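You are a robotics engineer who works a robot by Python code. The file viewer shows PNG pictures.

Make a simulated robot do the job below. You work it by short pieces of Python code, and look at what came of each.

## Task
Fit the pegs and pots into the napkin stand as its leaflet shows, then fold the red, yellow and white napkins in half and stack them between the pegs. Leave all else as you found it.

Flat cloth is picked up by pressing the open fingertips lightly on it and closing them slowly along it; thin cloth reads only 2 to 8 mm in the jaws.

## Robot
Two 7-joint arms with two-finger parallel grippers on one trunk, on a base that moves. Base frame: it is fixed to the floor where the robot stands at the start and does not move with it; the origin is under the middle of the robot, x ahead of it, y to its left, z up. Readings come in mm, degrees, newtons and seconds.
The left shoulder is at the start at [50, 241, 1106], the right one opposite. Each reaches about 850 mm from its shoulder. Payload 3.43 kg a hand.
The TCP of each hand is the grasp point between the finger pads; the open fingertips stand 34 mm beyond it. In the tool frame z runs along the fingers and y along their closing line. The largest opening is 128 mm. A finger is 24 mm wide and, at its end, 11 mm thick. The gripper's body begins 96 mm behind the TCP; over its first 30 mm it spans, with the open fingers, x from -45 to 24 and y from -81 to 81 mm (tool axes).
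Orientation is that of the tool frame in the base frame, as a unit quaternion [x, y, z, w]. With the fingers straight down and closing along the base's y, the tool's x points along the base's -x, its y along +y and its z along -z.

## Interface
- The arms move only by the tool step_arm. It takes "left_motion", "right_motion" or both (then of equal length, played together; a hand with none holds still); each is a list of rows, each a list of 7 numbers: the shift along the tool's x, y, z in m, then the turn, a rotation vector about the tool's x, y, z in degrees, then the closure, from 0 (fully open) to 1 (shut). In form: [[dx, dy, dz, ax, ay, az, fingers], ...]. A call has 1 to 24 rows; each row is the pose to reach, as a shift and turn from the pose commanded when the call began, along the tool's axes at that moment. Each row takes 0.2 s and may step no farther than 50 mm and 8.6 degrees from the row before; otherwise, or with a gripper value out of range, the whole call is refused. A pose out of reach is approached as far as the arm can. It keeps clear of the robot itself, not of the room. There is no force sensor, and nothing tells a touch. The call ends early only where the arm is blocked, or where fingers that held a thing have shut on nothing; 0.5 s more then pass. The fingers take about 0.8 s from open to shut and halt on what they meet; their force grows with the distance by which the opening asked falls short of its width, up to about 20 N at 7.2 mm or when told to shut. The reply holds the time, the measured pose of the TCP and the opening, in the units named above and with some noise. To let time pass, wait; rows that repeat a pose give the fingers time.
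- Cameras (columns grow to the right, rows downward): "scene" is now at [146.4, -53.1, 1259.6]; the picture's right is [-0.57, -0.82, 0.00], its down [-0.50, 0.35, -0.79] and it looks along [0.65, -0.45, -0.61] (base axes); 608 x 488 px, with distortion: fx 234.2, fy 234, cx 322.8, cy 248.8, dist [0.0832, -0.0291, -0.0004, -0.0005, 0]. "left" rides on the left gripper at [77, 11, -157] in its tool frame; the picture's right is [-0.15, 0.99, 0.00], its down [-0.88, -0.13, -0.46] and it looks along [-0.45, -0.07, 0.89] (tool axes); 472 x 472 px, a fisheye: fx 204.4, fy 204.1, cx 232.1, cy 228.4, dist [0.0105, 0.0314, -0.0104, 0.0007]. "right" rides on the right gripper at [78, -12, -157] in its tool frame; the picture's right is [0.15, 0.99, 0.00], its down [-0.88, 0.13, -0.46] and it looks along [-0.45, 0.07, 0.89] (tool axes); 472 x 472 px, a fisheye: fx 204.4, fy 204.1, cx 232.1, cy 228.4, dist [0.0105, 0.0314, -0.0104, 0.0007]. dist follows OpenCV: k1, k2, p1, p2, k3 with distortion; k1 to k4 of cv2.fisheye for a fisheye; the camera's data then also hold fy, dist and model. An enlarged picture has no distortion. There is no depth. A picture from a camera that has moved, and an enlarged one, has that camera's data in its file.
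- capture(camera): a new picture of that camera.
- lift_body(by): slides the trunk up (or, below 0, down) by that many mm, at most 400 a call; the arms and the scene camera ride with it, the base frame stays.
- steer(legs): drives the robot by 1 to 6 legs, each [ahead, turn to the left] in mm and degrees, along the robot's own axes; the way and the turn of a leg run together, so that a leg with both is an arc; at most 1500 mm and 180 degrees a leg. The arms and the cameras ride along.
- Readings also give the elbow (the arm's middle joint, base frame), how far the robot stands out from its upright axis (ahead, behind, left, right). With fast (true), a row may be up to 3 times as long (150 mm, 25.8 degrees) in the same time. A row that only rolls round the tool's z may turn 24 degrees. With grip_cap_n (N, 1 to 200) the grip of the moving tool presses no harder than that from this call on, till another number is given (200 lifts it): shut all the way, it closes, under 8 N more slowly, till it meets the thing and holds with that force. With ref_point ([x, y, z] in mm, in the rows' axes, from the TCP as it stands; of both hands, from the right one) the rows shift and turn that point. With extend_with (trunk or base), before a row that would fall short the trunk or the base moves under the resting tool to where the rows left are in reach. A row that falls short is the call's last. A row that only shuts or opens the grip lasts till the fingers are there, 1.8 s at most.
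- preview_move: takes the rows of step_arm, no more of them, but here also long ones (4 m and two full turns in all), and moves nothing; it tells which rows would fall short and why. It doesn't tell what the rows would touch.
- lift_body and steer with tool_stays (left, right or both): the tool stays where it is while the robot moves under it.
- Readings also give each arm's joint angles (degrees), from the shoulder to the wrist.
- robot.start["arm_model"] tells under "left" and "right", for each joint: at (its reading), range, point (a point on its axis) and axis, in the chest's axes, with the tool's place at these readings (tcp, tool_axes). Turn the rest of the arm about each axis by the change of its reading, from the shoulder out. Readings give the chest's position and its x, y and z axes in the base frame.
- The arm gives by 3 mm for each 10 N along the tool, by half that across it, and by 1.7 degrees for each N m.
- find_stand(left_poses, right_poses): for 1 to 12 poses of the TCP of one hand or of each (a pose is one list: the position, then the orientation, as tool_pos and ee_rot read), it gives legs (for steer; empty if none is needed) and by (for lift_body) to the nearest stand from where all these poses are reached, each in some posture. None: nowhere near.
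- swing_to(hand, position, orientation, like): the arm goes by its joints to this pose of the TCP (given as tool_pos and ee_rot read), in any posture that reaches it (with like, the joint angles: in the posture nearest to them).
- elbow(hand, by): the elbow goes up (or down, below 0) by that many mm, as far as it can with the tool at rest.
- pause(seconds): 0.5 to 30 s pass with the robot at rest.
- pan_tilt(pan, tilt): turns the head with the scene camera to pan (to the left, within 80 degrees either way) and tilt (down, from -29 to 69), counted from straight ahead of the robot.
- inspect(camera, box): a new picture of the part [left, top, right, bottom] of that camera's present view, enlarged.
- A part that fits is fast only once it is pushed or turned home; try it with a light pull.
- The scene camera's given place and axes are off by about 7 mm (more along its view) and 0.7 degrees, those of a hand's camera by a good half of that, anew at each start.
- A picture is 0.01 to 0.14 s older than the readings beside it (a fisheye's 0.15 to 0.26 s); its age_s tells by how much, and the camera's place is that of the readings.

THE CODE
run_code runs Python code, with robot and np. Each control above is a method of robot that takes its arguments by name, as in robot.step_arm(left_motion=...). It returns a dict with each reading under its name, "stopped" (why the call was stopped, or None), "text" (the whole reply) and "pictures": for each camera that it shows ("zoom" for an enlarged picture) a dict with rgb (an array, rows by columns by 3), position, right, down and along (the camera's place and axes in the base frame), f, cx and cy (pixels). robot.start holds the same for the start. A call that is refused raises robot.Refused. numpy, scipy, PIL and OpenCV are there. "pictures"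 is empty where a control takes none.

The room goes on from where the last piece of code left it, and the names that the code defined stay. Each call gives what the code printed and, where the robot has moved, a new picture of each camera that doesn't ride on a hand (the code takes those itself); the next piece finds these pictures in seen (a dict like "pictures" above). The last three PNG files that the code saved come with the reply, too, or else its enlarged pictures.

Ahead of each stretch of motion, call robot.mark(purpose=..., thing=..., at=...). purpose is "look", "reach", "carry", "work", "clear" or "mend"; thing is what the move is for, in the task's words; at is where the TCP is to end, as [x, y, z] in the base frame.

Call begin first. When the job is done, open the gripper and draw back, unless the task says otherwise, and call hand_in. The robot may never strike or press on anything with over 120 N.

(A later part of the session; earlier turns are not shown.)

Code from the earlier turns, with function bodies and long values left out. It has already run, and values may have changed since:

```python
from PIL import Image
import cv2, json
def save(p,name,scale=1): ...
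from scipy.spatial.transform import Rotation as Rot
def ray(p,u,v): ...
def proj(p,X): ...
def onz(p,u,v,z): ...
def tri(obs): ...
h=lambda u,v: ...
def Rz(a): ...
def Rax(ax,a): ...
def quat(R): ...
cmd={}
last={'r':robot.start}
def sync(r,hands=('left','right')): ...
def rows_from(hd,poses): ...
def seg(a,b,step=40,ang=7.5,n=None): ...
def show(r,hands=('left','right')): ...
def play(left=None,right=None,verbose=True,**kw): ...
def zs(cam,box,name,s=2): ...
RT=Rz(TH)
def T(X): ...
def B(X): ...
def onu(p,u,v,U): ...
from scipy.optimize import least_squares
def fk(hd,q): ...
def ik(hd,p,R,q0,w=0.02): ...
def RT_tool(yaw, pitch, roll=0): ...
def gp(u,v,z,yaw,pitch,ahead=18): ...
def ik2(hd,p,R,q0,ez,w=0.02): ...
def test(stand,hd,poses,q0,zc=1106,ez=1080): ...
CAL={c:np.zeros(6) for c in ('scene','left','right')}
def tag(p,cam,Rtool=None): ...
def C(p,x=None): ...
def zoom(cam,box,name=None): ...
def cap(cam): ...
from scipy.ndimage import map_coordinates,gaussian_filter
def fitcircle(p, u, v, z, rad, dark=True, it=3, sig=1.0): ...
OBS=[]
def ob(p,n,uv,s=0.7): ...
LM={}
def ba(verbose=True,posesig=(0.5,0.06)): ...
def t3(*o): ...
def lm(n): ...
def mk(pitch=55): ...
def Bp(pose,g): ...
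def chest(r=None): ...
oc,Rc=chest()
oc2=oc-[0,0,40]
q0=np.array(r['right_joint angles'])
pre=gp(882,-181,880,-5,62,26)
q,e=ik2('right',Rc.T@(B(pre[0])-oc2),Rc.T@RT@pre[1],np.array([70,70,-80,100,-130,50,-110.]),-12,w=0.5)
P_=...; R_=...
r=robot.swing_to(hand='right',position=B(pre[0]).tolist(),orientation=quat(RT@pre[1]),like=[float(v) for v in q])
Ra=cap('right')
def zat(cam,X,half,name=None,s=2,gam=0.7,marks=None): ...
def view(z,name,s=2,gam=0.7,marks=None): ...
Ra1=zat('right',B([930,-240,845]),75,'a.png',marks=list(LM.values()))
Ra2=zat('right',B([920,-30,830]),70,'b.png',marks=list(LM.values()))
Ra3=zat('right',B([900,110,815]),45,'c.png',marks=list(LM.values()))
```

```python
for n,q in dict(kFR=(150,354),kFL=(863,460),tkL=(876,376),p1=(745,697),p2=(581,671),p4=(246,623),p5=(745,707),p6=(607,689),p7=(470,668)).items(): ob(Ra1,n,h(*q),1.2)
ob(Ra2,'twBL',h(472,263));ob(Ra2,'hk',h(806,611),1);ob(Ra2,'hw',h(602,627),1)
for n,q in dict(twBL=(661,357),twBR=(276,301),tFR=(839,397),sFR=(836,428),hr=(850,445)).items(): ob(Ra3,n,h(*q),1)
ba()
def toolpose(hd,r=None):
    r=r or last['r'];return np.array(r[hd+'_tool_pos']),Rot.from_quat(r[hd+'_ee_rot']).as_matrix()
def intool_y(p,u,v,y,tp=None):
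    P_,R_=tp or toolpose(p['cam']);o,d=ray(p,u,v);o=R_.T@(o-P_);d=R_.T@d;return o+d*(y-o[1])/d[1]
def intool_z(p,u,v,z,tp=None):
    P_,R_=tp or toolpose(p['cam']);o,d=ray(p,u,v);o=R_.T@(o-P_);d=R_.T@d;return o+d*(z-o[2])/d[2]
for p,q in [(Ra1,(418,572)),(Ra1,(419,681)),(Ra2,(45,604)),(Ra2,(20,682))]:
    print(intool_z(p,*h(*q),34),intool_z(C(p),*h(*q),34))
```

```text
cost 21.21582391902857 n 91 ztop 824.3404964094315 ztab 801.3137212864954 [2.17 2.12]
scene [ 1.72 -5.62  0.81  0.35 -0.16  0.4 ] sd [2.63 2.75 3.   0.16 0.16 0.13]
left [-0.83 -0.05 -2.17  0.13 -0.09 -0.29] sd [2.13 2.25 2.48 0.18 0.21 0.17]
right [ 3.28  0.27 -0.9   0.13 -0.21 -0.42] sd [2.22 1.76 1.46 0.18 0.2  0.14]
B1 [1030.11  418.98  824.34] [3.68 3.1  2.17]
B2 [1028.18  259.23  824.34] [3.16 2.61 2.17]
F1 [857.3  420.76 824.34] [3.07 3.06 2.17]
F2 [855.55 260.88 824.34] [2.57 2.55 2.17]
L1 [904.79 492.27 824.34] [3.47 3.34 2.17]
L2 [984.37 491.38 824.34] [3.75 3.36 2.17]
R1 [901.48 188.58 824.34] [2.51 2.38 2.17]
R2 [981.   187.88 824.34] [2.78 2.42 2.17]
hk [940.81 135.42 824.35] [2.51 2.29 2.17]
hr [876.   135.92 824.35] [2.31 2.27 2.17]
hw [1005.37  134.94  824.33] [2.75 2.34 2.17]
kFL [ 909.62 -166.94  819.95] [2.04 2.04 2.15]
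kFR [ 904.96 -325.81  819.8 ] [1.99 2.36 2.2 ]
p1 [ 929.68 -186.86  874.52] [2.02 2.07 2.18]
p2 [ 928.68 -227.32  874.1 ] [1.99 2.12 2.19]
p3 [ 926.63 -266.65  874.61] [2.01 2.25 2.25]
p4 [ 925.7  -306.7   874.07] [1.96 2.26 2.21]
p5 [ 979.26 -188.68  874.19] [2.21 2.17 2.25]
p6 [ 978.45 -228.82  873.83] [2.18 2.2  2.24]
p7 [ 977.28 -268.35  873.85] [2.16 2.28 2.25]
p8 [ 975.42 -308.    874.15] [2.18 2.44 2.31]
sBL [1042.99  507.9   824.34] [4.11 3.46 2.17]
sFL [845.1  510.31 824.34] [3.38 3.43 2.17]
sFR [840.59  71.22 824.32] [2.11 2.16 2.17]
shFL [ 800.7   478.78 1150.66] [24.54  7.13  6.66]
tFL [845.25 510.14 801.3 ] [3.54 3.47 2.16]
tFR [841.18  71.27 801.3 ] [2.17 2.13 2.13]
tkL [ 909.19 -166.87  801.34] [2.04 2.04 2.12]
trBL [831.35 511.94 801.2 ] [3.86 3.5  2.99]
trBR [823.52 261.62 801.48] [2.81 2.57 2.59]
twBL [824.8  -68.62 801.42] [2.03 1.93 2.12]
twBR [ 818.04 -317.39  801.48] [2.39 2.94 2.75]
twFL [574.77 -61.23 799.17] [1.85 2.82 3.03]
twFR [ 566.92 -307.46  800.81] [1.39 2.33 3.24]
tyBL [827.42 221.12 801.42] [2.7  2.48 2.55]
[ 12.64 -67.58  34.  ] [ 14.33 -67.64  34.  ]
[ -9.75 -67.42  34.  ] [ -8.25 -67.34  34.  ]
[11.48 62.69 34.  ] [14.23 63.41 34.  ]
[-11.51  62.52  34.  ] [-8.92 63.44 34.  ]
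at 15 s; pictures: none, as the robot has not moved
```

```python
TOBS=[]
tp=toolpose('right')
for p,q,sx,sy in [(Ra1,(418,572),1,-1),(Ra1,(419,681),-1,-1),(Ra2,(45,604),1,1),(Ra2,(20,682),-1,1)]: TOBS.append((p,tp,sx,sy,np.array(h(*q))))
import inspect as _i
def ba(verbose=True,posesig=(0.5,0.06)):
    names=sorted({o[1] for o in OBS});pics=[]
    for o in OBS:
        if not any(o[0] is q for q in pics):pics.append(o[0])
    keys=[];pk={}
    for p in pics:
        k=None
        for i,(c,pos) in enumerate(keys):
            if c==p['cam'] and np.linalg.norm(pos-p['position'])<1.0:k=i
        if k is None: keys.append((p['cam'],p['position']));k=len(keys)-1
        pk[id(p)]=k
    for n in names:
        if n not in LM:
            oo=[(C(o[0]),*o[2]) for o in OBS if o[1]==n]
            LM[n]=tri(oo)[0] if len(oo)>1 else onz(*oo[0],823)
    cams=list(CAL);ni={n:i for i,n in enumerate(names)}
    x0=np.r_[np.concatenate([CAL[c] for c in cams]),823,800,11.3,64,34,np.concatenate([LM[n] for n in names]),np.zeros(6*len(keys))]
    o1=23;o2=o1+3*len(names)
    byp=[(p,[o for o in OBS if o[0] is p]) for p in pics]
    byp=[(p,np.array([ni[o[1]] for o in oo]),np.array([o[2] for o in oo]),np.array([o[3] for o in oo])) for p,oo in byp]
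    top=[ni[n] for n in names if n[0] in 'FBLRhd' or n in('sFL','sFR','sBL','sBR')];tab=[ni[n] for n in names if n in('tFL','tFR','tkL')]
    def f(x,split=False):
        X=x[o1:o2].reshape(-1,3);dp=x[o2:].reshape(-1,6);res=[]
        for p,idx,uv,s in byp:
            i=cams.index(p['cam'])
            res.append(((proj(C(p,x[6*i:6*i+6]+dp[pk[id(p)]]),X[idx])-uv)/s[:,None]).ravel())
        if split: return res
        for p,(P_,R_),sx,sy,uv in TOBS:
            i=cams.index(p['cam'])
            res.append((proj(C(p,x[6*i:6*i+6]),P_+R_@np.array([sx*x[20],sy*x[21],x[22]]))[0]-uv)/1.5)
        pri=np.r_[x[:6]/[4,4,7,.45,.45,.45],x[6:18]/([2.5]*3+[.25]*3+[2.5]*3+[.25]*3),(X[top,2]-x[18])/0.1,(X[tab,2]-x[19])/0.4,(x[20:23]-[11.5,64,34])/[1,.8,1],(dp/([posesig[0]]*3+[posesig[1]]*3)).ravel()]
        return np.r_[np.concatenate(res),pri]
    s=least_squares(f,x0,loss='soft_l1',f_scale=2,x_scale='jac');x=s.x
    for i,c in enumerate(cams):CAL[c]=x[6*i:6*i+6]
    for n in names:LM[n]=x[o1+3*ni[n]:o1+3*ni[n]+3]
    sd=np.sqrt(np.diag(np.linalg.pinv(s.jac.T@s.jac)))
    print('cost',s.cost,'n',len(OBS),'ztop',x[18],'ztab',x[19],sd[18:20],'tip',x[20:23])
    for i,c in enumerate(cams):print(c,CAL[c],'sd',sd[6*i:6*i+6])
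    for (p,idx,uv,ss),rr in zip(byp,f(x,True)):
        for i,e in zip(idx,rr.reshape(-1,2)):
            if np.linalg.norm(e)>3: print('  outlier',p['cam'],names[i],e)
    if verbose:
        for n in names:
            if verbose is True or n in verbose: print(n,T(LM[n]),sd[o1+3*ni[n]:o1+3*ni[n]+3])
ba(['p1','p2','p3','p4','p5','B1','B2','kFL'])
```

```text
cost 24.635009168481247 n 91 ztop 826.5270686005078 ztab 803.429285719833 [1.01 0.99] tip [11.44 65.32 33.81]
scene [-0.7  -6.56 -1.11  0.47 -0.17  0.34] sd [2.3  2.24 2.66 0.15 0.16 0.13]
left [-1.55  0.36 -2.52  0.19 -0.17 -0.36] sd [2.18 2.2  2.47 0.17 0.21 0.17]
right [ 0.79  2.1  -1.05  0.1  -0.3  -0.48] sd [0.86 0.76 1.3  0.17 0.2  0.13]
B1 [1031.48  422.21  826.53] [3.5  2.18 1.01]
B2 [1029.88  262.16  826.53] [2.95 1.6  1.01]
kFL [ 911.49 -165.15  822.2 ] [1.79 1.04 0.97]
p1 [ 931.53 -185.07  876.95] [1.77 1.09 0.89]
p2 [ 930.6  -225.66  876.54] [1.74 1.23 0.9 ]
p3 [ 928.66 -265.16  877.01] [1.75 1.48 1.03]
p4 [ 927.75 -305.3   876.53] [1.7  1.48 0.93]
p5 [ 981.26 -186.87  876.7 ] [1.95 1.23 0.97]
at 15 s; pictures: none, as the robot has not moved
```

```python
def G(w): return 1-w/128.
def pose(u,v,z,yaw,pitch,w,ahead=26): return Bp(gp(u,v,z,yaw,pitch,ahead),G(w))
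def path(hd,*wps,step=40,ang=7.5):
    out=[];a=tuple(cmd[hd])
    for w in wps:
        n=None
        if len(w)==2: w,n=w
        out+=seg(a,w,step,ang,n);a=w
    return out
u,v,z=lm('p1')
robot.mark(purpose='reach',thing='peg',at=pose(u,v,861,-5,62,24)[0].round().tolist())
w1=pose(888,-181.5,874,-5,62,24)
r=play(right=path('right',(w1,1),(pose(903,-182.6,864,-5,62,24),4),(pose(u,v,861,-5,62,24),3)))
Rb1=zat('right',B([930,-215,850]),60,'a.png',marks=list(LM.values()))
Sb1=zat('scene',B([930,-185,860]),40,'b.png',marks=list(LM.values()))
```

```text
t 16.9 stopped: None
  right [791.4, -482.8, 873.7] err [0.15 0.01 0.49] rerr [-0.    0.09 -0.08] w 24.0 J [57.2, 76.9, -67.4, 102.9, -149.8, 35.2, -119.7] elb [306.0, -402.0, 1028.0]
at 17 s; pictures: scene, a.png, b.png
```

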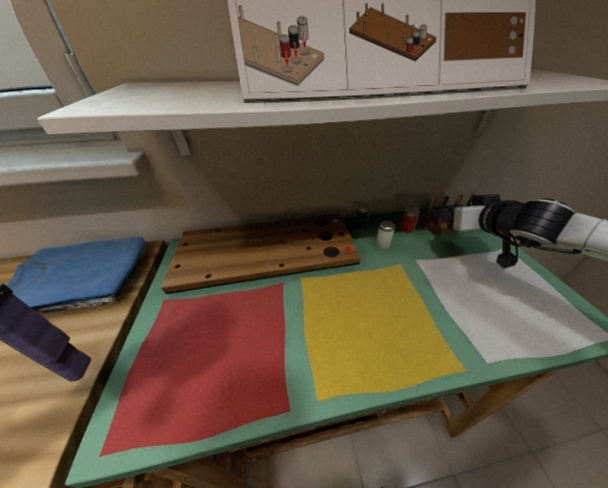

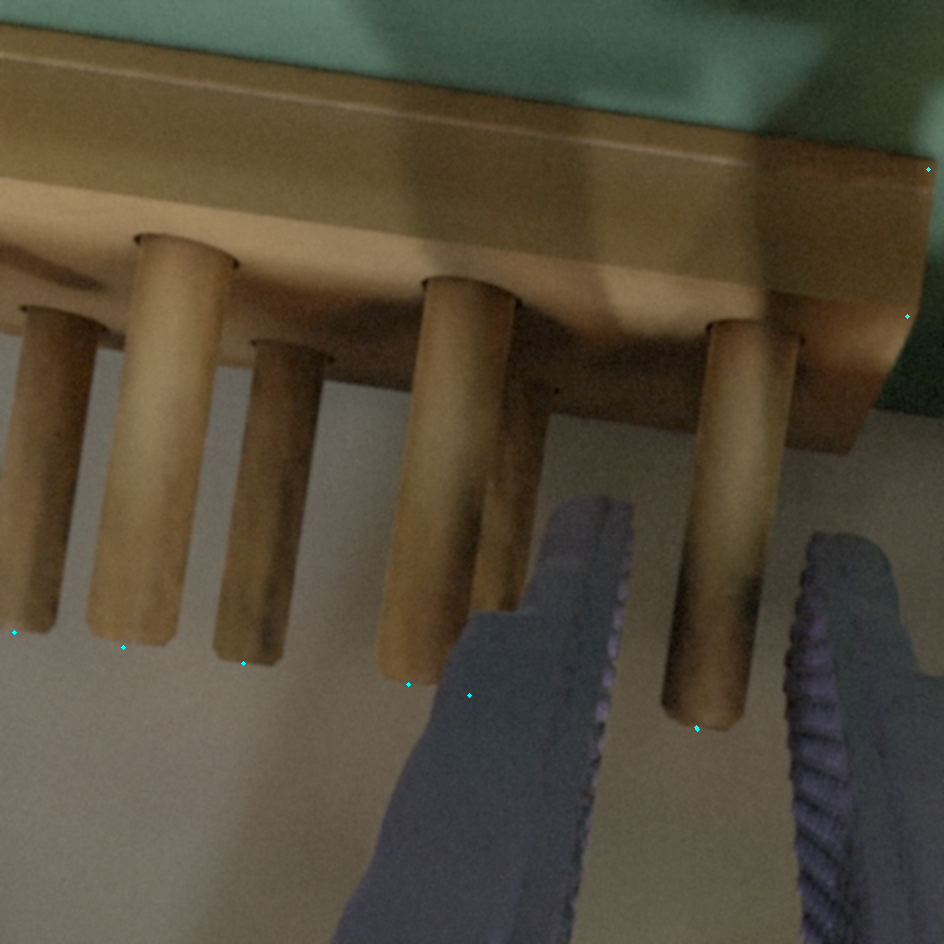

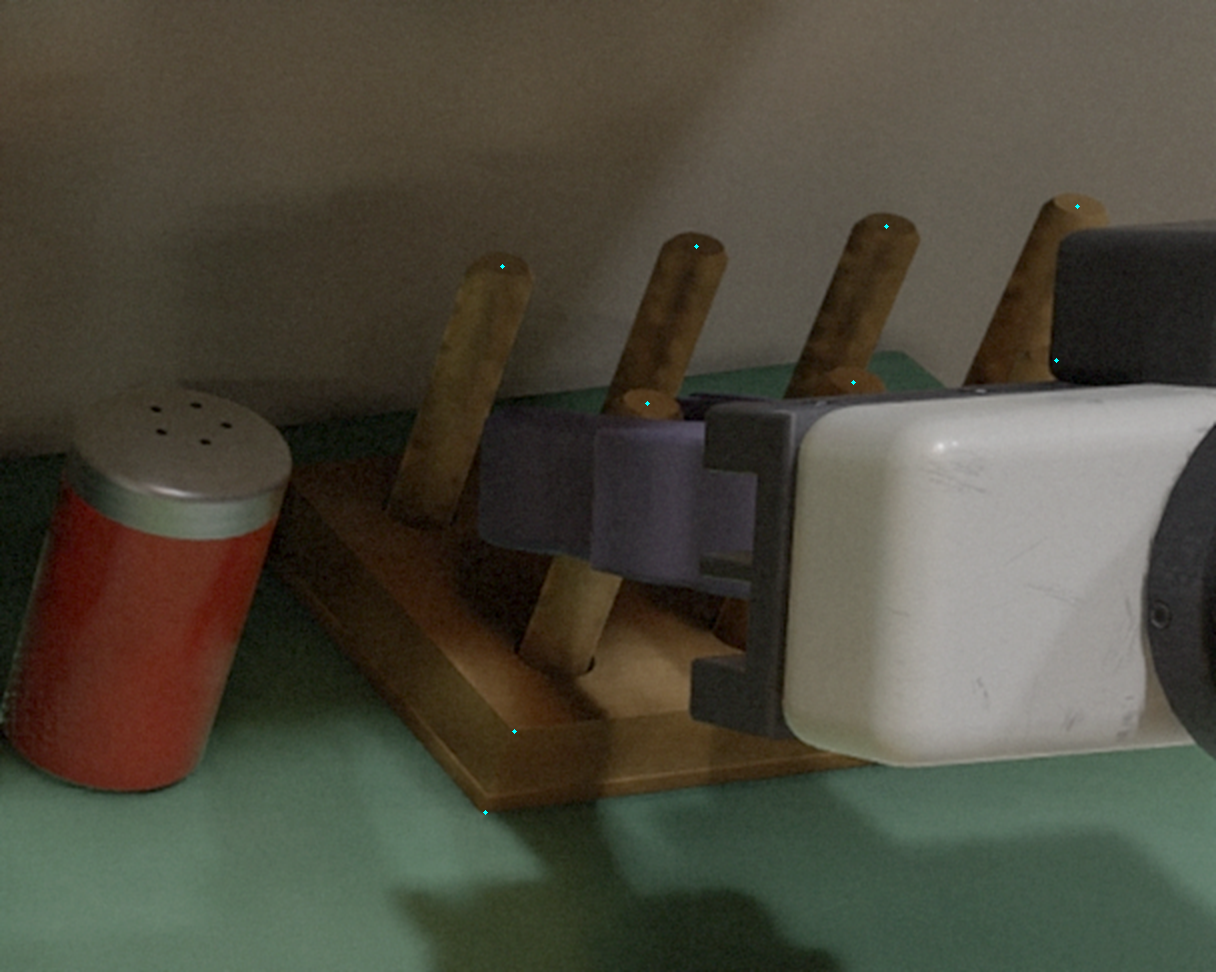

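```python
for n,q in dict(kFL=(916,310),tkL=(935,160),p1=(703,727),p2=(414,683),p3=(129,642),p7=(247,663)).items(): ob(Rb1,n,h(*q),1.2)
for n,q in dict(kFL=(513,729),tkL=(485,809),p1=(647,403),p5=(501,266),p6=(695,245),p7=(885,226),p8=(1076,207),p2=(853,381)).items(): ob(Sb1,n,h(*q),1.0)
tp=toolpose('right')
print(intool_z(C(Rb1),*h(632,503),34),intool_z(C(Rb1),*h(812,535),34))
print('scene tip', intool_y(C(Sb1),*h(480,540),12+8),intool_y(C(Sb1),*h(486,412),12+8))
ba(['p1','p2','p3','p4','p5','B1','B2','kFL'])
P_,R_=toolpose('right');print('peg top in tool',R_.T@(LM['p1']-P_))
```

```text
[ 12.09 -13.23  34.  ] [11.4  12.58 34.  ]
Traceback (most recent call last):
  File "code26", line 6, in <module>
    print('scene tip', intool_y(C(Sb1),*h(480,540),12+8),intool_y(C(Sb1),*h(486,412),12+8))
                       ~~~~~~~~^^^^^^^^^^^^^^^^^^^^^^^^^
  File "code23", line 9, in intool_y
    P_,R_=tp or toolpose(p['cam']);o,d=ray(p,u,v);o=R_.T@(o-P_);d=R_.T@d;return o+d*(y-o[1])/d[1]
                ~~~~~~~~^^^^^^^^^^
  File "code23", line 7, in toolpose
    r=r or last['r'];return np.array(r[hd+'_tool_pos']),Rot.from_quat(r[hd+'_ee_rot']).as_matrix()
                                     ~^^^^^^^^^^^^^^^^
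KeyError: 'scene_tool_pos'
at 17 s; pictures: none, as the robot has not moved
```

```python
print('scene tip', intool_y(C(Sb1),*h(480,540),12+8,tp),intool_y(C(Sb1),*h(486,412),12+8,tp))
ba(['p1','p2','p3','p4','p5','B1','B2','kFL'])
P_,R_=toolpose('right');print('peg top in tool',R_.T@(LM['p1']-P_))
print('scene tip', intool_y(C(Sb1),*h(480,540),12+8,tp),intool_y(C(Sb1),*h(486,412),12+8,tp))
```

```text
scene tip [10.91 20.   35.98] [-12.4   20.    35.91]
cost 28.7610847047909 n 105 ztop 826.1331833081427 ztab 802.9189406731106 [0.92 0.86] tip [11.42 65.25 33.86]
scene [-0.79 -5.65 -0.94  0.49 -0.18  0.33] sd [2.25 2.13 2.44 0.14 0.15 0.12]
left [-1.49  0.5  -2.32  0.18 -0.17 -0.37] sd [2.17 2.2  2.42 0.17 0.21 0.17]
right [ 0.53  1.85 -0.8   0.04 -0.26 -0.5 ] sd [0.82 0.73 1.26 0.16 0.19 0.13]
B1 [1030.82  422.39  826.13] [3.26 1.95 0.93]
B2 [1029.26  262.42  826.13] [2.74 1.42 0.93]
kFL [ 911.16 -164.7   821.76] [1.58 0.82 0.76]
p1 [ 930.78 -184.44  876.73] [1.58 0.87 0.71]
p2 [ 929.81 -224.94  876.35] [1.54 0.98 0.71]
p3 [ 928.33 -264.64  876.47] [1.54 1.14 0.74]
p4 [ 927.2  -304.63  876.18] [1.54 1.33 0.83]
p5 [ 980.79 -186.35  876.21] [1.75 1.1  0.83]
peg top in tool [-13.04   0.52  18.  ]
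scene tip [11.67 20.   36.46] [-11.65  20.    36.4 ]
at 17 s; pictures: none, as the robot has not moved
```

```python
def shift(hd,d,w=None):
    p,R,g=cmd[hd];return (p+B(d),R,g if w is None else G(w))
robot.mark(purpose='reach',thing='peg',at=cmd['right'][0].round().tolist())
r=play(right=[shift('right',[0,0,0],0)])
tpg=toolpose('right');pegtop_t=tpg[1].T@(LM['p1']-tpg[0]);print(pegtop_t)
Rb2=zat('right',B([931,-185,845]),45,'a.png')
robot.mark(purpose='carry',thing='peg',at=pose(*lm('B2')[:2],890,8,62,0)[0].round().tolist())
r=play(right=path('right',(shift('right',[0,0,14]),1),(shift('right',[0,0,40]),1)))
Rb3=zat('right',B([931,-185,885]),45,'b.png');tp3=toolpose('right')
Sb3=zat('scene',B([931,-185,880]),40,'c.png')
```

```text
t 17.6 stopped: None
  right [791.4, -482.7, 873.8] err [0.15 0.11 0.59] rerr [-0.    0.09 -0.08] w 10.8 J [57.2, 76.9, -67.4, 103.0, -149.8, 35.3, -119.7] elb [305.0, -402.0, 1028.0]
[-12.97   0.42  18.08]
t 18.4 stopped: None
  right [791.3, -482.7, 913.7] err [0.05 0.11 0.49] rerr [ 0.03  0.25 -0.07] w 10.8 J [61.7, 78.1, -65.8, 104.5, -141.5, 39.1, -126.6] elb [303.0, -403.0, 1038.0]
at 18 s; pictures: scene, a.png, b.png, c.png
```

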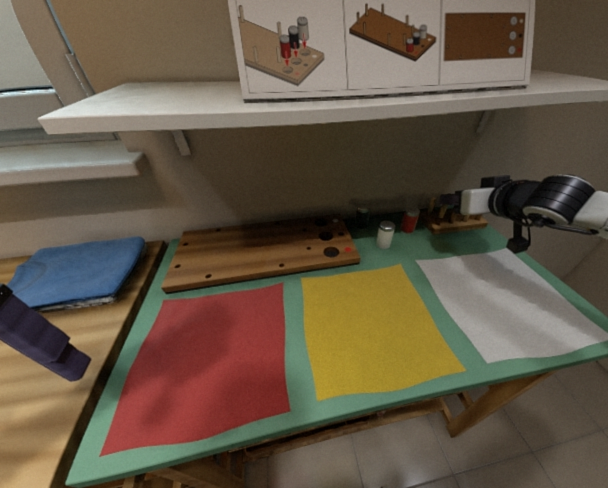

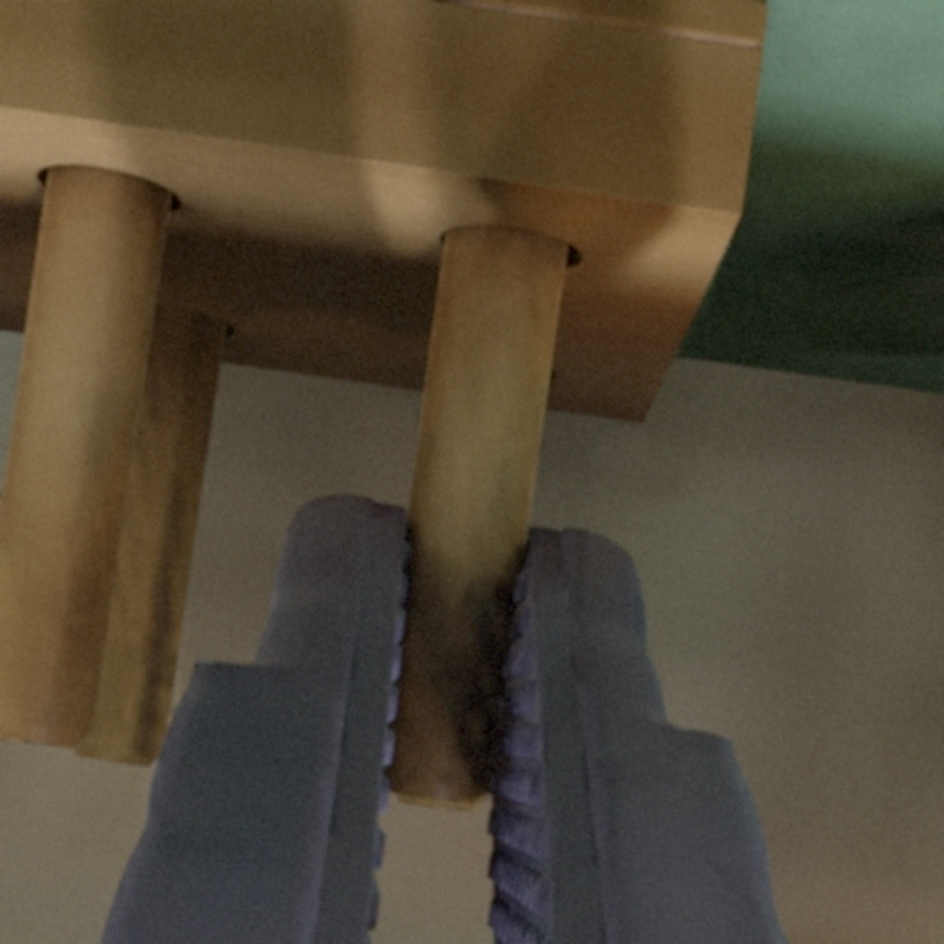

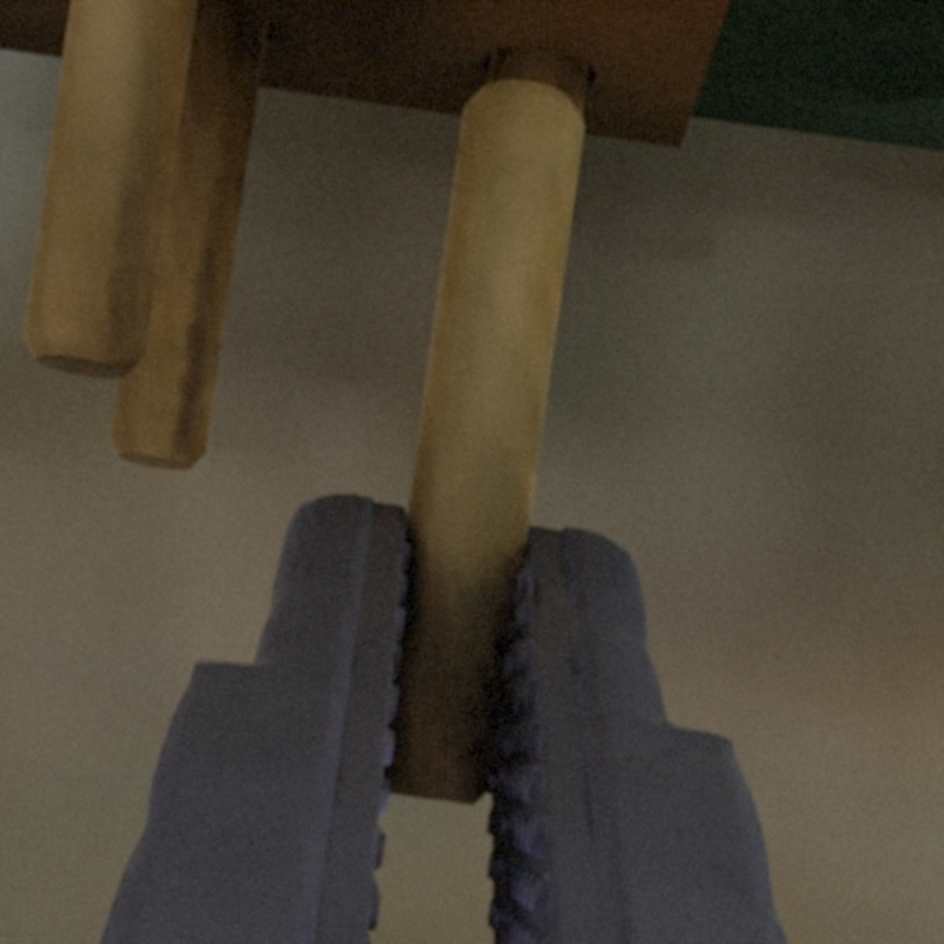

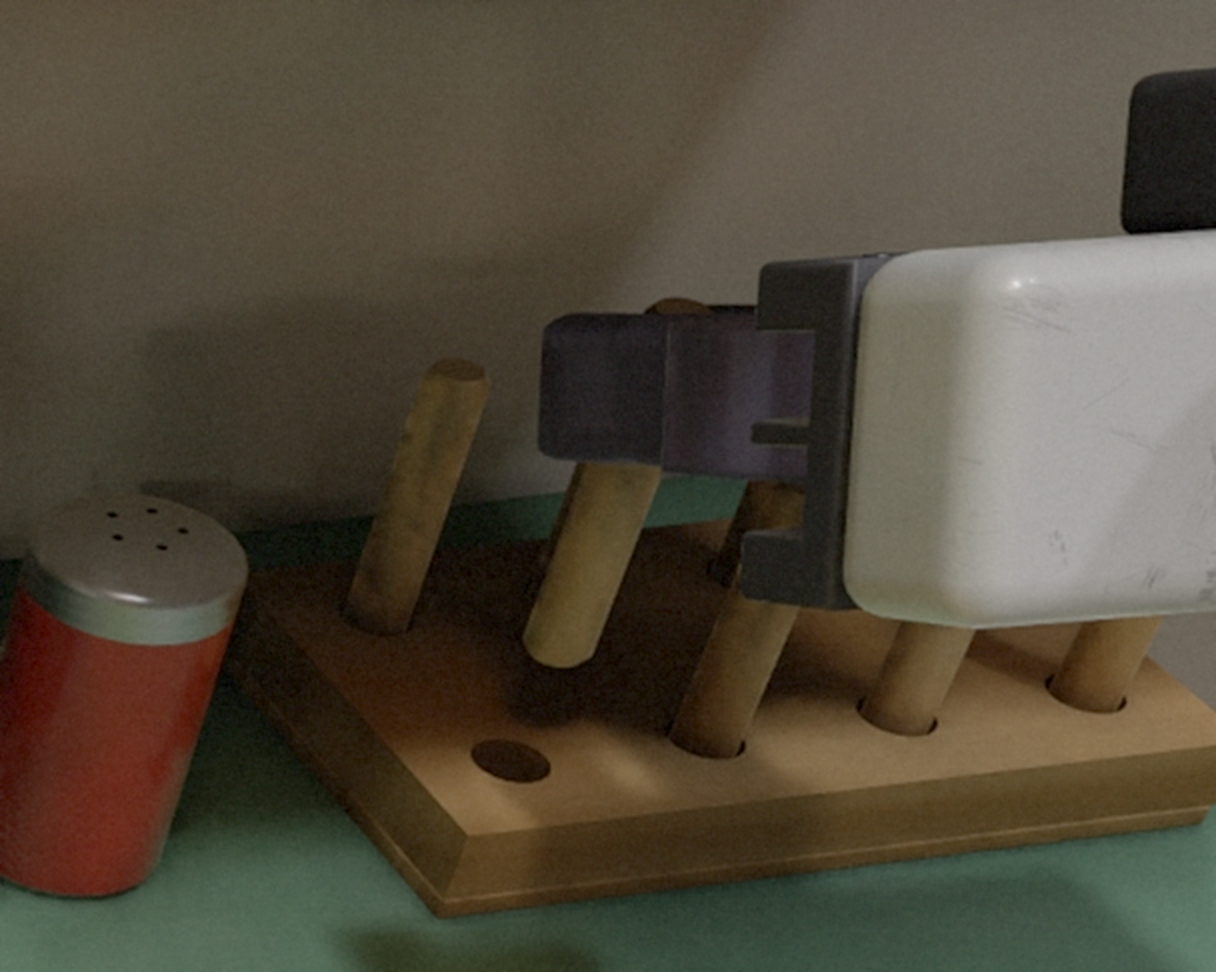

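```python
from scipy.spatial import ConvexHull
def outline(pc,bot,ax,rad,ch,smax,cz=None):
    e1=np.cross(ax,[1,0,0]);e1/=np.linalg.norm(e1);e2=np.cross(ax,e1)
    an=np.linspace(0,2*np.pi,48,endpoint=False);D=np.cos(an)[:,None]*e1+np.sin(an)[:,None]*e2
    cz=ch if cz is None else cz
    Pts=np.r_[bot+D*(rad-ch),bot+ax*cz+D*rad,bot+ax*smax+D*rad];uv=proj(pc,Pts)
    hv=ConvexHull(uv).vertices
    return uv[hv],hv>=96
def sdist(poly,pts):
    a=poly;b=np.roll(poly,-1,0);t=b-a;n=np.stack([t[:,1],-t[:,0]],1);n/=np.linalg.norm(n,axis=1)[:,None]+1e-12
    return ((pts[:,None,:]-a[None])*n[None]).sum(2).max(1)
def edgepts(p,poly,top,w):
    g=gaussian_filter(np.sqrt(p['rgb'].astype(float)+2),(1,1,0));out=[]
    for i in range(len(poly)):
        j=(i+1)%len(poly)
        if top[i] and top[j]: continue
        a,b=poly[i],poly[j];L=np.linalg.norm(b-a)
        if L<1e-6: continue
        t=(b-a)/L;n=np.array([t[1],-t[0]])
        k=max(1,int(L/3))
        for s in (np.arange(k)+.5)/k:
            c=a+(b-a)*s;ds=np.arange(-w,w+.01,.25)
            prof=0
            for o in(-2,-1,0,1,2):
                q=c+o*t+ds[:,None]*n
                prof=prof+np.stack([map_coordinates(g[:,:,ch],[q[:,1],q[:,0]],order=1,mode='nearest') for ch in range(3)],1)/5
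            Gd=np.linalg.norm(np.gradient(gaussian_filter(prof,(2,0)),axis=0),axis=1)*4
            m=Gd.argmax()
            if 0<m<len(ds)-1: out.append(np.r_[c+ds[m]*n,Gd[m]])
    return np.array(out)
def fitcyl(views,bot0,ax0,rad=6.0,ch=1.5,cz=None,smax=34,prior=(2,2,2,2,2),ws=(9,5,3),name=None,fitrad=False,anchor=0):
    # views: pictures taken at rest; returns bottom centre and axis in the base frame. prior: table axes (mm) at 'anchor' mm up the axis, tilts (deg)
    x=np.zeros(6);pcs=[C(p) for p in views]
    def par(x):
        ax=Rot.from_rotvec(B(np.radians([x[3],x[4],0]))).as_matrix()@ax0
        return bot0+ax0*anchor+B(x[:3])-ax*anchor,ax,rad+x[5]
    for w in ws:
        b_,a_,r_=par(x);E=[edgepts(p,*outline(pc,b_,a_,r_,ch,smax,cz),w) for p,pc in zip(views,pcs)]
        def f(x):
            b_,a_,r_=par(x)
            return np.r_[np.concatenate([sdist(outline(pc,b_,a_,r_,ch,smax+3,cz)[0],e[:,:2])*np.clip(e[:,2]/0.5,0.1,1)/1.0 for pc,e in zip(pcs,E)]),x[:5]/np.array(prior)*2,x[5]/(0.5 if fitrad else 0.05)]
        s=least_squares(f,x,loss='cauchy',f_scale=1.0 if w<6 else 3.0,diff_step=None);x=s.x
    b_,a_,r_=par(x)
    if name:
        ims=[]
        for p,pc,e in zip(views,pcs,E):
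            im=(255*(p['rgb']/255.)**.6).astype(np.uint8);im=cv2.resize(im,None,fx=3,fy=3,interpolation=cv2.INTER_CUBIC)
            po=outline(pc,b_,a_,r_,ch,smax,cz)[0]
            cv2.polylines(im,[np.round((po+.5)*3-.5).astype(np.int32)],True,(0,255,255),1)
            for q in e: cv2.circle(im,tuple(np.round((q[:2]+.5)*3-.5).astype(int).tolist()),1,(255,0,0),-1)
            c=((po.mean(0)+.5)*3).astype(int);im=np.pad(im,((450,450),(300,300),(0,0)))
            ims.append(im[c[1]:c[1]+900,c[0]:c[0]+600])
        Image.fromarray(np.hstack(ims)).save(name)
    print('fit shift',x[:3],'tilt',x[3:5],'rad',round(r_,2),'cost',round(s.cost,1))
    return b_,a_
pegax_t=tpg[1].T@np.array([0,0,1.]);pegbot_t=pegtop_t-70*pegax_t;pegbot_t[1]=0
b0=tp3[0]+tp3[1]@pegbot_t;a0=tp3[1]@pegax_t
b1,a1=fitcyl([Rb3,Sb3],b0,a0,smax=30,name='a.png',fitrad=True)
print(T(b0),T(b1),T(a1),'tool',tp3[1].T@(b1-tp3[0]))
b1,a1=fitcyl([Rb3],b0,a0,smax=36,prior=(.3,2,2,2,.3),fitrad=True);print('tool',tp3[1].T@(b1-tp3[0]))
```

```text
fit shift [ 0.38 -0.44 -0.98] tilt [-0.1  -0.57] rad 6.11 cost 9.1
[ 930.46 -184.97  846.57] [ 930.83 -185.41  845.59] [-0.01  0.    1.  ] tool [49.46 -0.4  51.86]
fit shift [-0.01 -0.42 -0.88] tilt [-0.09 -0.01] rad 6.1 cost 12.0
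tool [49.55 -0.42 51.48]
at 18 s; pictures: a.png
```

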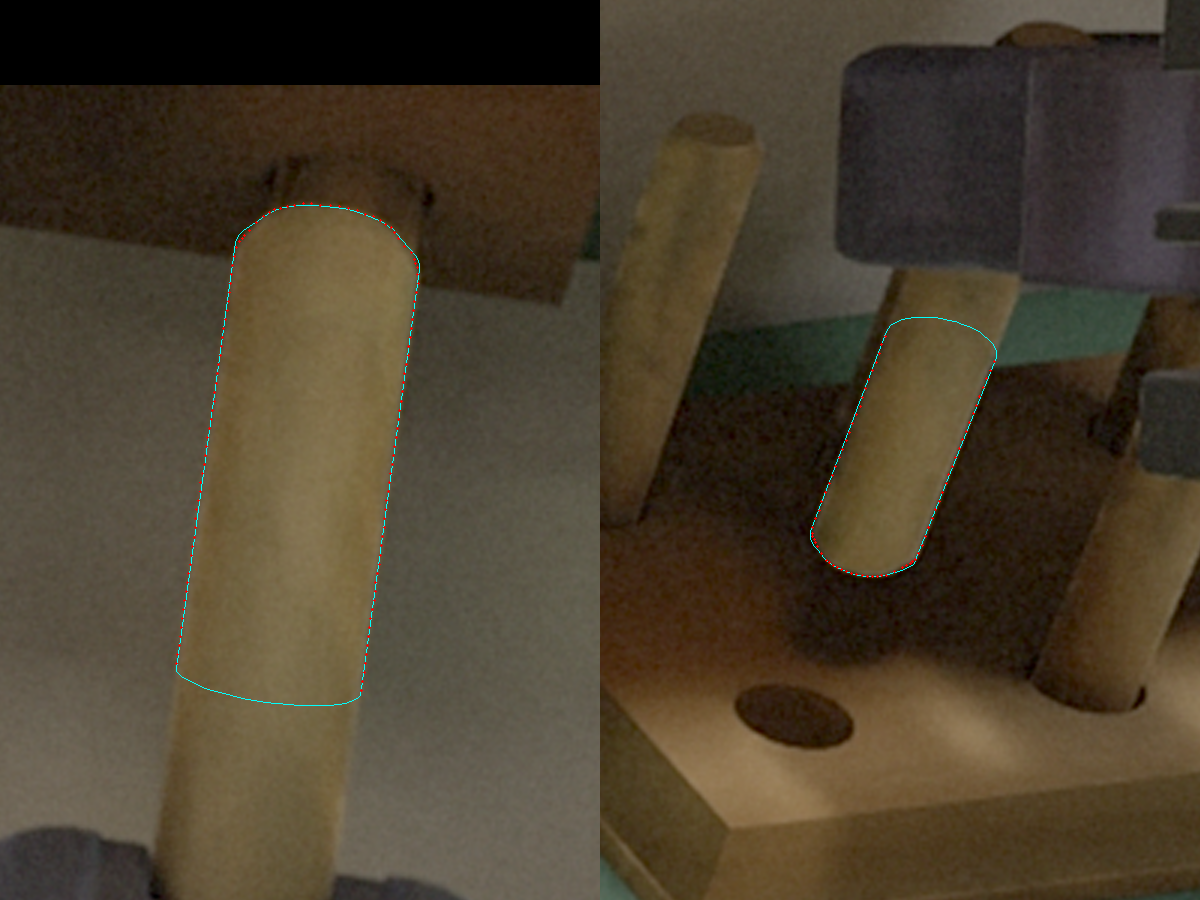

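```python
pegbot_t=np.array([49.5,-0.4,51.7]);
wps=[pose(925,-140,932,-2,62,0),pose(925,100,935,8,62,0),pose(935,270,925,15,62,0)]
end=[pose(1000,412,905,18,62,0),pose(1029,422,886,18,62,0),pose(1029,422,858,18,62,0)]
print(robot.preview_move(right_motion=rows_from('right',wps+end))['text'])
```

```text
every row is in reach
at 18 s; pictures: scene
```

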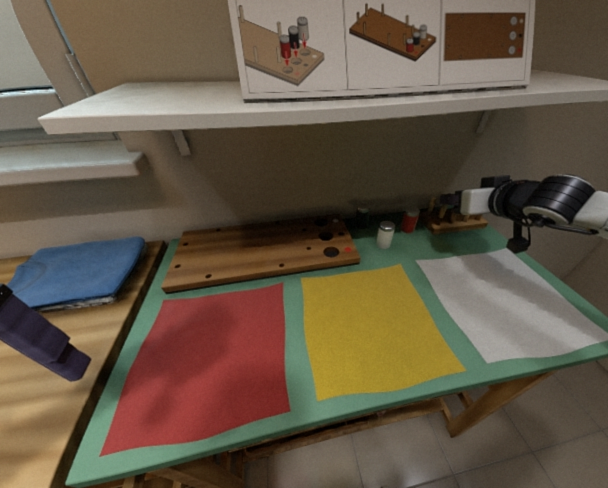

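```python
robot.mark(purpose='carry',thing='peg',at=end[-1][0].round().tolist())
r=play(right=path('right',pose(928,-170,920,-4,62,0),*wps,step=45))
Rc0=cap('right');view(Rc0,'a.png',marks=list(LM.values()))
```

```text
t 21.3 stopped: None
  right [948.1, -64.0, 937.4] err [0.01 0.07 0.19] rerr [-0.21  0.04 -0.21] w 10.8 J [72.7, 21.6, -73.8, 103.0, -159.0, 73.2, -115.0] elb [567.0, -283.0, 987.0]
at 21 s; pictures: scene, a.png
```

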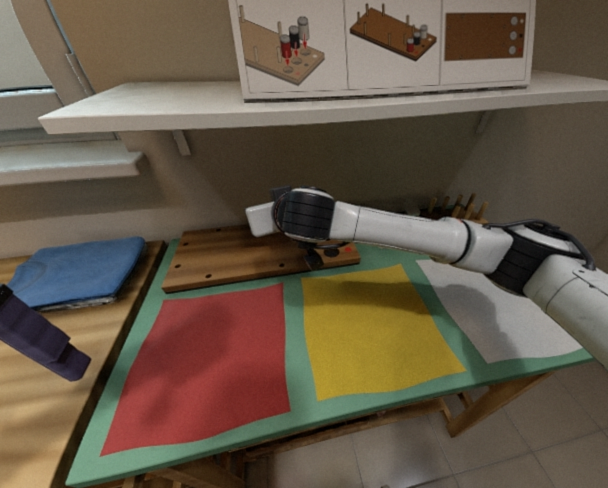

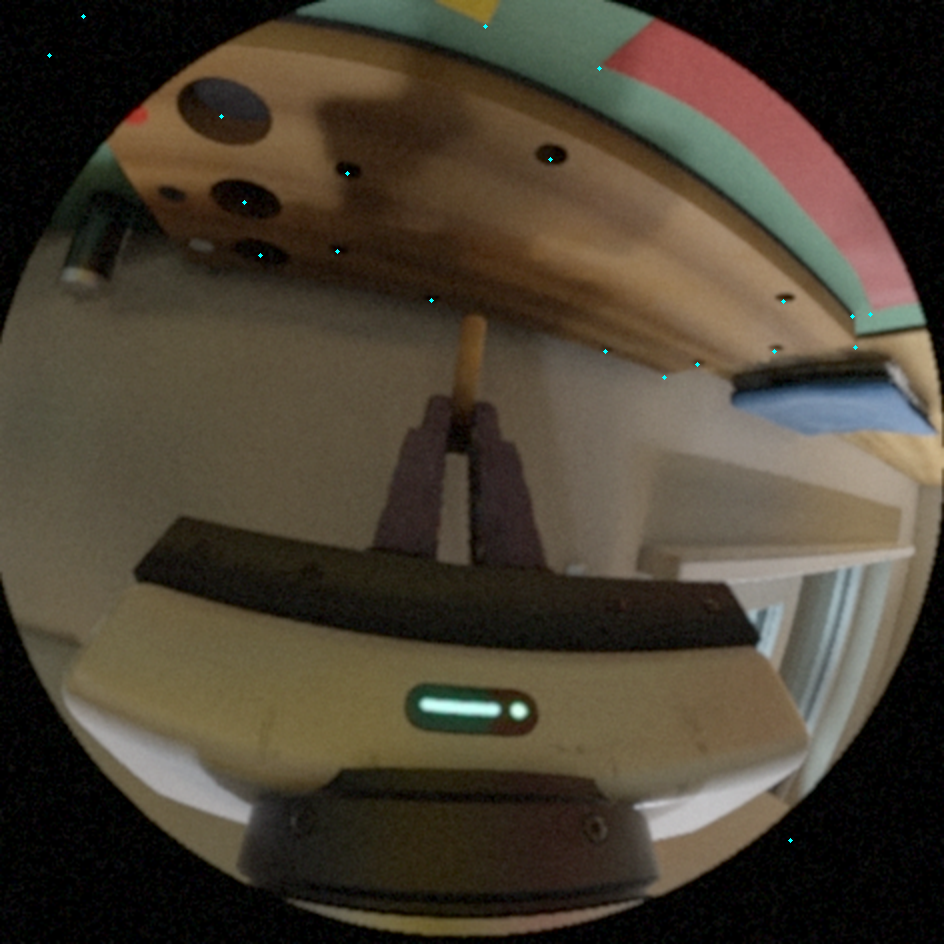

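```python
def rect(p,c,half,res=0.25):
    pc=C(p);g=np.arange(-half,half+1e-6,res);V,U=np.meshgrid(-g,-g)
    Pw=c+np.stack([U,V,0*U],-1).reshape(-1,3)@RT.T
    uv=proj(pc,Pw).astype(np.float32).reshape(len(g),len(g),2)
    return cv2.remap(p['rgb'],uv[...,0],uv[...,1],cv2.INTER_CUBIC),Pw.reshape(len(g),len(g),3)
def findhole(p,n,search=7,add=True,s=0.7):
    rad=20.3 if n[0]=='h' else 6.4;c=LM[n]
    im,Pw=rect(p,c,rad+search+5);g=np.log(im.astype(float).sum(2)+10)
    k=int((rad+3)/.25);yy,xx=np.mgrid[-k:k+1,-k:k+1]*.25;rr=np.hypot(xx,yy)
    ker=((rr>rad)&(rr<rad+3))/((rr>rad)&(rr<rad+3)).sum()-((rr<rad)&(rr>rad-3))/((rr<rad)&(rr>rad-3)).sum()
    sc=cv2.filter2D(g,-1,ker);dd=np.linalg.norm(Pw-c,axis=2);sc[dd>search]=-9
    i=np.unravel_index(sc.argmax(),sc.shape)
    uv,r_,e=fitcircle(p,*proj(C(p),Pw[i])[0],c[2],rad)
    X=onz(C(p),*uv,c[2]);print(n,'off',T(X-c)[:2],'rad %.2f e %.2f sc %.2f'%(r_,e,sc[i]))
    im=(255*(im/255.)**.55).astype(np.uint8);m=(im.shape[0]-1)/2;d=T(X-c)/.25
    cv2.circle(im,(int((m-d[1])*16),int((m-d[0])*16)),int(r_/.25*16),(0,255,255),1,cv2.LINE_AA,4)
    if add: ob(p,n,uv,s)
    return X,cv2.resize(im,(240,240))
def holes(cam,names,half=40,out='a.png',**kw):
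    ims=[];res={}
    for n in names:
        z=zat(cam,LM[n],half);X,im=findhole(z,n,**kw);ims.append(im);res[n]=(X,z)
    while len(ims)%4: ims.append(ims[0]*0)
    Image.fromarray(np.vstack([np.hstack(ims[i:i+4]) for i in range(0,len(ims),4)])).save(out)
    return res
n0=len(OBS)
res=holes('right',['F2','R1','hr','hk','hw','R2','B2','B1','F1','L1','L2'],half=39)
```

```text
F2 off [-2.09 -0.45] rad 6.32 e 0.01 sc 1.54
R1 off [-2.08  0.71] rad 6.32 e 0.06 sc 1.32
hr off [-1.61  1.38] rad 19.90 e 0.06 sc 1.06
hk off [-2.24  1.42] rad 19.96 e 0.07 sc 1.27
hw off [-2.68  1.64] rad 19.97 e 0.13 sc 0.93
R2 off [-2.89  1.06] rad 6.21 e 0.07 sc 0.88
B2 off [-3.4   0.52] rad 6.23 e 0.13 sc 0.76
B1 off [-4.75 -1.66] rad 6.10 e 0.14 sc 1.08
F1 off [-3.14 -3.19] rad 6.08 e 0.13 sc 1.43
L1 off [-4.09 -4.06] rad 6.02 e 0.19 sc 1.17
L2 off [-4.92 -3.13] rad 6.06 e 0.17 sc 1.25
at 21 s; pictures: a.png
```

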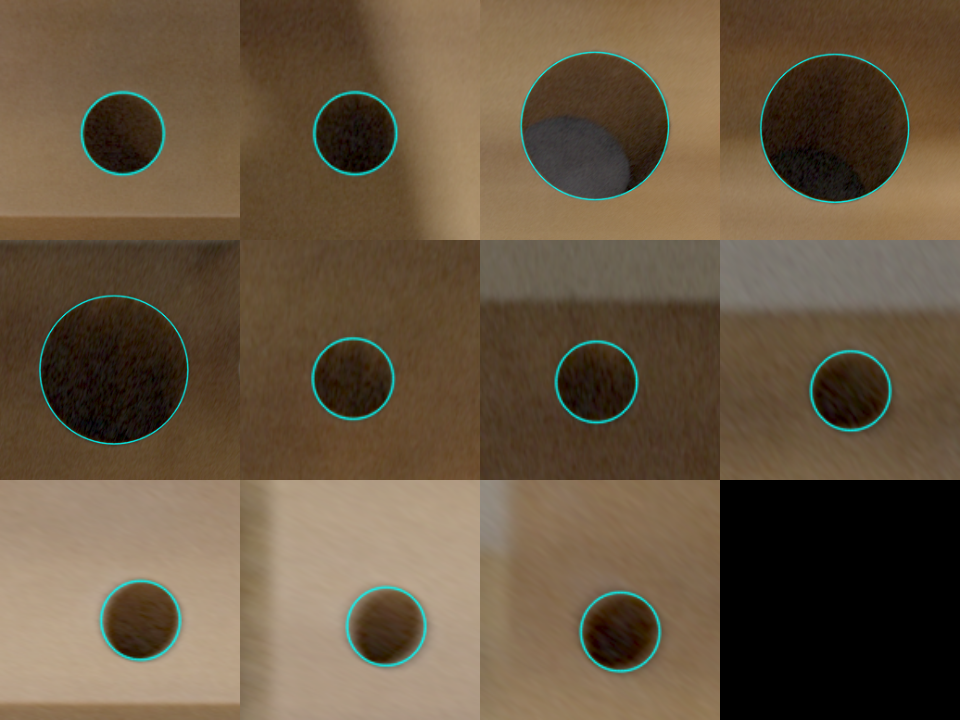

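```python
HN=['B1','B2','F1','F2','L1','L2','R1','R2','hr','hk','hw']
ba(HN+['p2'])
b0=tp3[0]+tp3[1]@pegbot_t
b1,a1=fitcyl([Rb3,Sb3],b0,a0,smax=30,fitrad=True);print('tool',tp3[1].T@(b1-tp3[0]),T(a1))
pegbot_t=tp3[1].T@(b1-tp3[0])
def pegpose(X,dz,yaw,pitch,back=0,w=0):
    R=RT@RT_tool(yaw,pitch)
    return (np.array(X)+[0,0,dz]-back*B([np.cos(np.radians(yaw)),np.sin(np.radians(yaw)),0])-R@pegbot_t,R,G(w))
r=play(right=path('right',pose(975,370,912,17,62,0),pegpose(LM['B1'],10,18,62,back=10),step=40))
res=holes('right',['B1','L2','L1','B2'],half=39)
```

```text
cost 32.80976110849369 n 116 ztop 825.2580227607693 ztab 802.4857597279224 [0.72 0.8 ] tip [11.42 65.3  33.8 ]
scene [-0.56 -4.13 -1.39  0.54 -0.23  0.22] sd [1.43 1.47 1.29 0.11 0.1  0.08]
left [-1.34  0.47 -2.22  0.18 -0.15 -0.38] sd [2.14 2.19 2.39 0.17 0.21 0.17]
right [ 0.29  2.1  -1.18  0.09 -0.17 -0.46] sd [0.68 0.49 1.19 0.09 0.1  0.08]
B1 [1029.64  422.98  825.26] [2.11 0.88 0.73]
B2 [1028.74  263.07  825.27] [1.9  0.69 0.73]
F1 [855.95 423.97 825.25] [1.71 0.88 0.73]
F2 [855.08 264.06 825.26] [1.52 0.62 0.73]
L1 [903.3  495.66 825.25] [1.9  1.03 0.73]
L2 [983.18 495.18 825.26] [2.08 1.03 0.73]
R1 [901.67 191.8  825.26] [1.53 0.59 0.73]
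R2 [981.58 191.37 825.26] [1.7  0.64 0.73]
hk [941.44 138.59 825.28] [1.56 0.62 0.73]
hr [876.33 139.   825.26] [1.45 0.6  0.73]
hw [1006.39  138.32  825.26] [1.69 0.68 0.73]
p2 [ 930.   -224.82  876.02] [1.38 0.93 0.69]
fit shift [ 0.29  0.06 -0.18] tilt [-0.06 -0.38] rad 6.12 cost 10.5
tool [49.52 -0.32 52.03] [-0.  0.  1.]
t 22.7 stopped: None
  right [1079.7, 46.8, 903.9] err [0.15 0.02 0.49] rerr [ 0.06 -0.01 -0.1 ] w 10.8 J [83.3, -8.7, -90.4, 54.0, -151.0, 49.5, -111.5] elb [639.0, -135.0, 1035.0]
B1 off [0.73 0.11] rad 6.24 e 0.08 sc 0.92
L2 off [1.33 0.21] rad 6.27 e 0.08 sc 1.44
L1 off [1.46 0.56] rad 6.30 e 0.09 sc 1.53
B2 off [-0.6   0.89] rad 6.32 e 0.11 sc 0.80
at 23 s; pictures: scene, a.png
```

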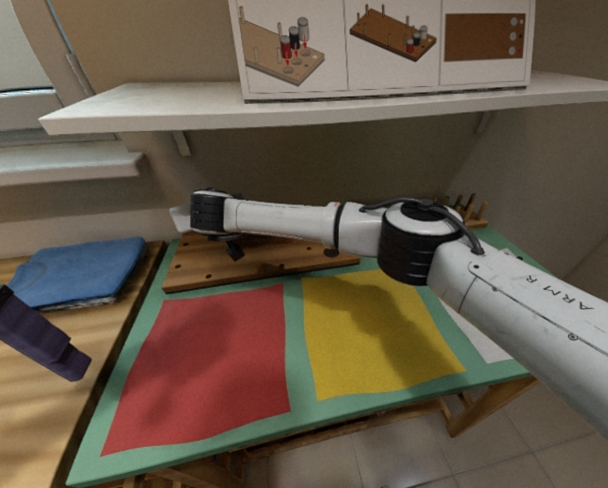

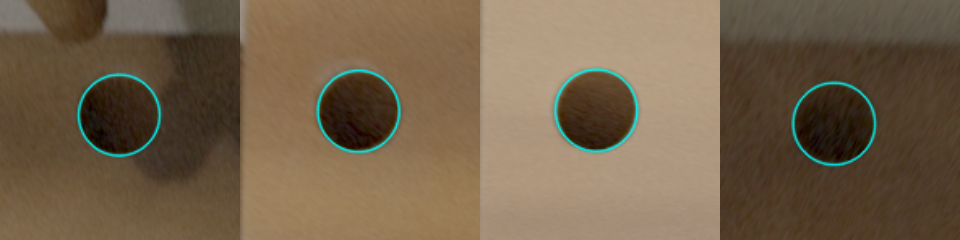

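```python
ba(['B1','B2','F1','F2'])
b1,a1=fitcyl([Rb3,Sb3],b0,a0,smax=30,fitrad=True);print('tool',tp3[1].T@(b1-tp3[0]),T(a1))
pegbot_t=tp3[1].T@(b1-tp3[0])
def pegnow():
    P_,R_=toolpose('right');return P_+R_@pegbot_t,R_@pegax_t
r=play(right=path('right',(pegpose(LM['B1'],2.5,18,62),2)))
print('peg-hole',T(pegnow()[0]-LM['B1']),T(pegnow()[1]))
Rd=zat('right',LM['B1']+[0,0,22],42,'b.png')
b1,a1=fitcyl([Rd],*pegnow(),smax=36,prior=(.5,2,2,2,.3),name='a.png');print('peg-hole',T(b1-LM['B1']))
```

```text
cost 35.427582222481796 n 120 ztop 825.0278517407244 ztab 802.2991897513768 [0.65 0.78] tip [11.41 65.2  33.83]
scene [-1.2  -4.75 -1.41  0.52 -0.19  0.27] sd [1.32 1.41 1.03 0.11 0.09 0.07]
left [-1.39  0.58 -2.22  0.17 -0.15 -0.38] sd [2.15 2.19 2.39 0.17 0.21 0.17]
right [ 0.18  2.28 -0.84  0.15 -0.17 -0.49] sd [0.67 0.45 1.15 0.08 0.09 0.07]
B1 [1031.09  423.41  825.03] [1.7  0.59 0.66]
B2 [1029.82  263.21  825.03] [1.55 0.56 0.65]
F1 [857.15 424.57 825.02] [1.43 0.61 0.66]
F2 [856.07 264.41 825.03] [1.32 0.5  0.66]
fit shift [ 0.5   0.01 -0.19] tilt [-0.11 -0.42] rad 6.12 cost 9.9
tool [49.43 -0.35 52.22] [-0.  0.  1.]
t 23.4 stopped: None
  right [1090.9, 46.0, 895.8] err [ 0.06 -0.37  0.11] rerr [ 0.16  0.09 -0.04] w 10.8 J [82.6, -11.0, -90.7, 48.4, -150.3, 46.3, -113.1] elb [640.0, -123.0, 1031.0]
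peg-hole [ 0.02 -0.2   2.57] [ 0. -0.  1.]
fit shift [ 0.01 -0.09 -0.14] tilt [-0.   -0.01] rad 5.85 cost 11.0
peg-hole [ 0.03 -0.29  2.44]
at 23 s; pictures: scene, b.png, a.png
```

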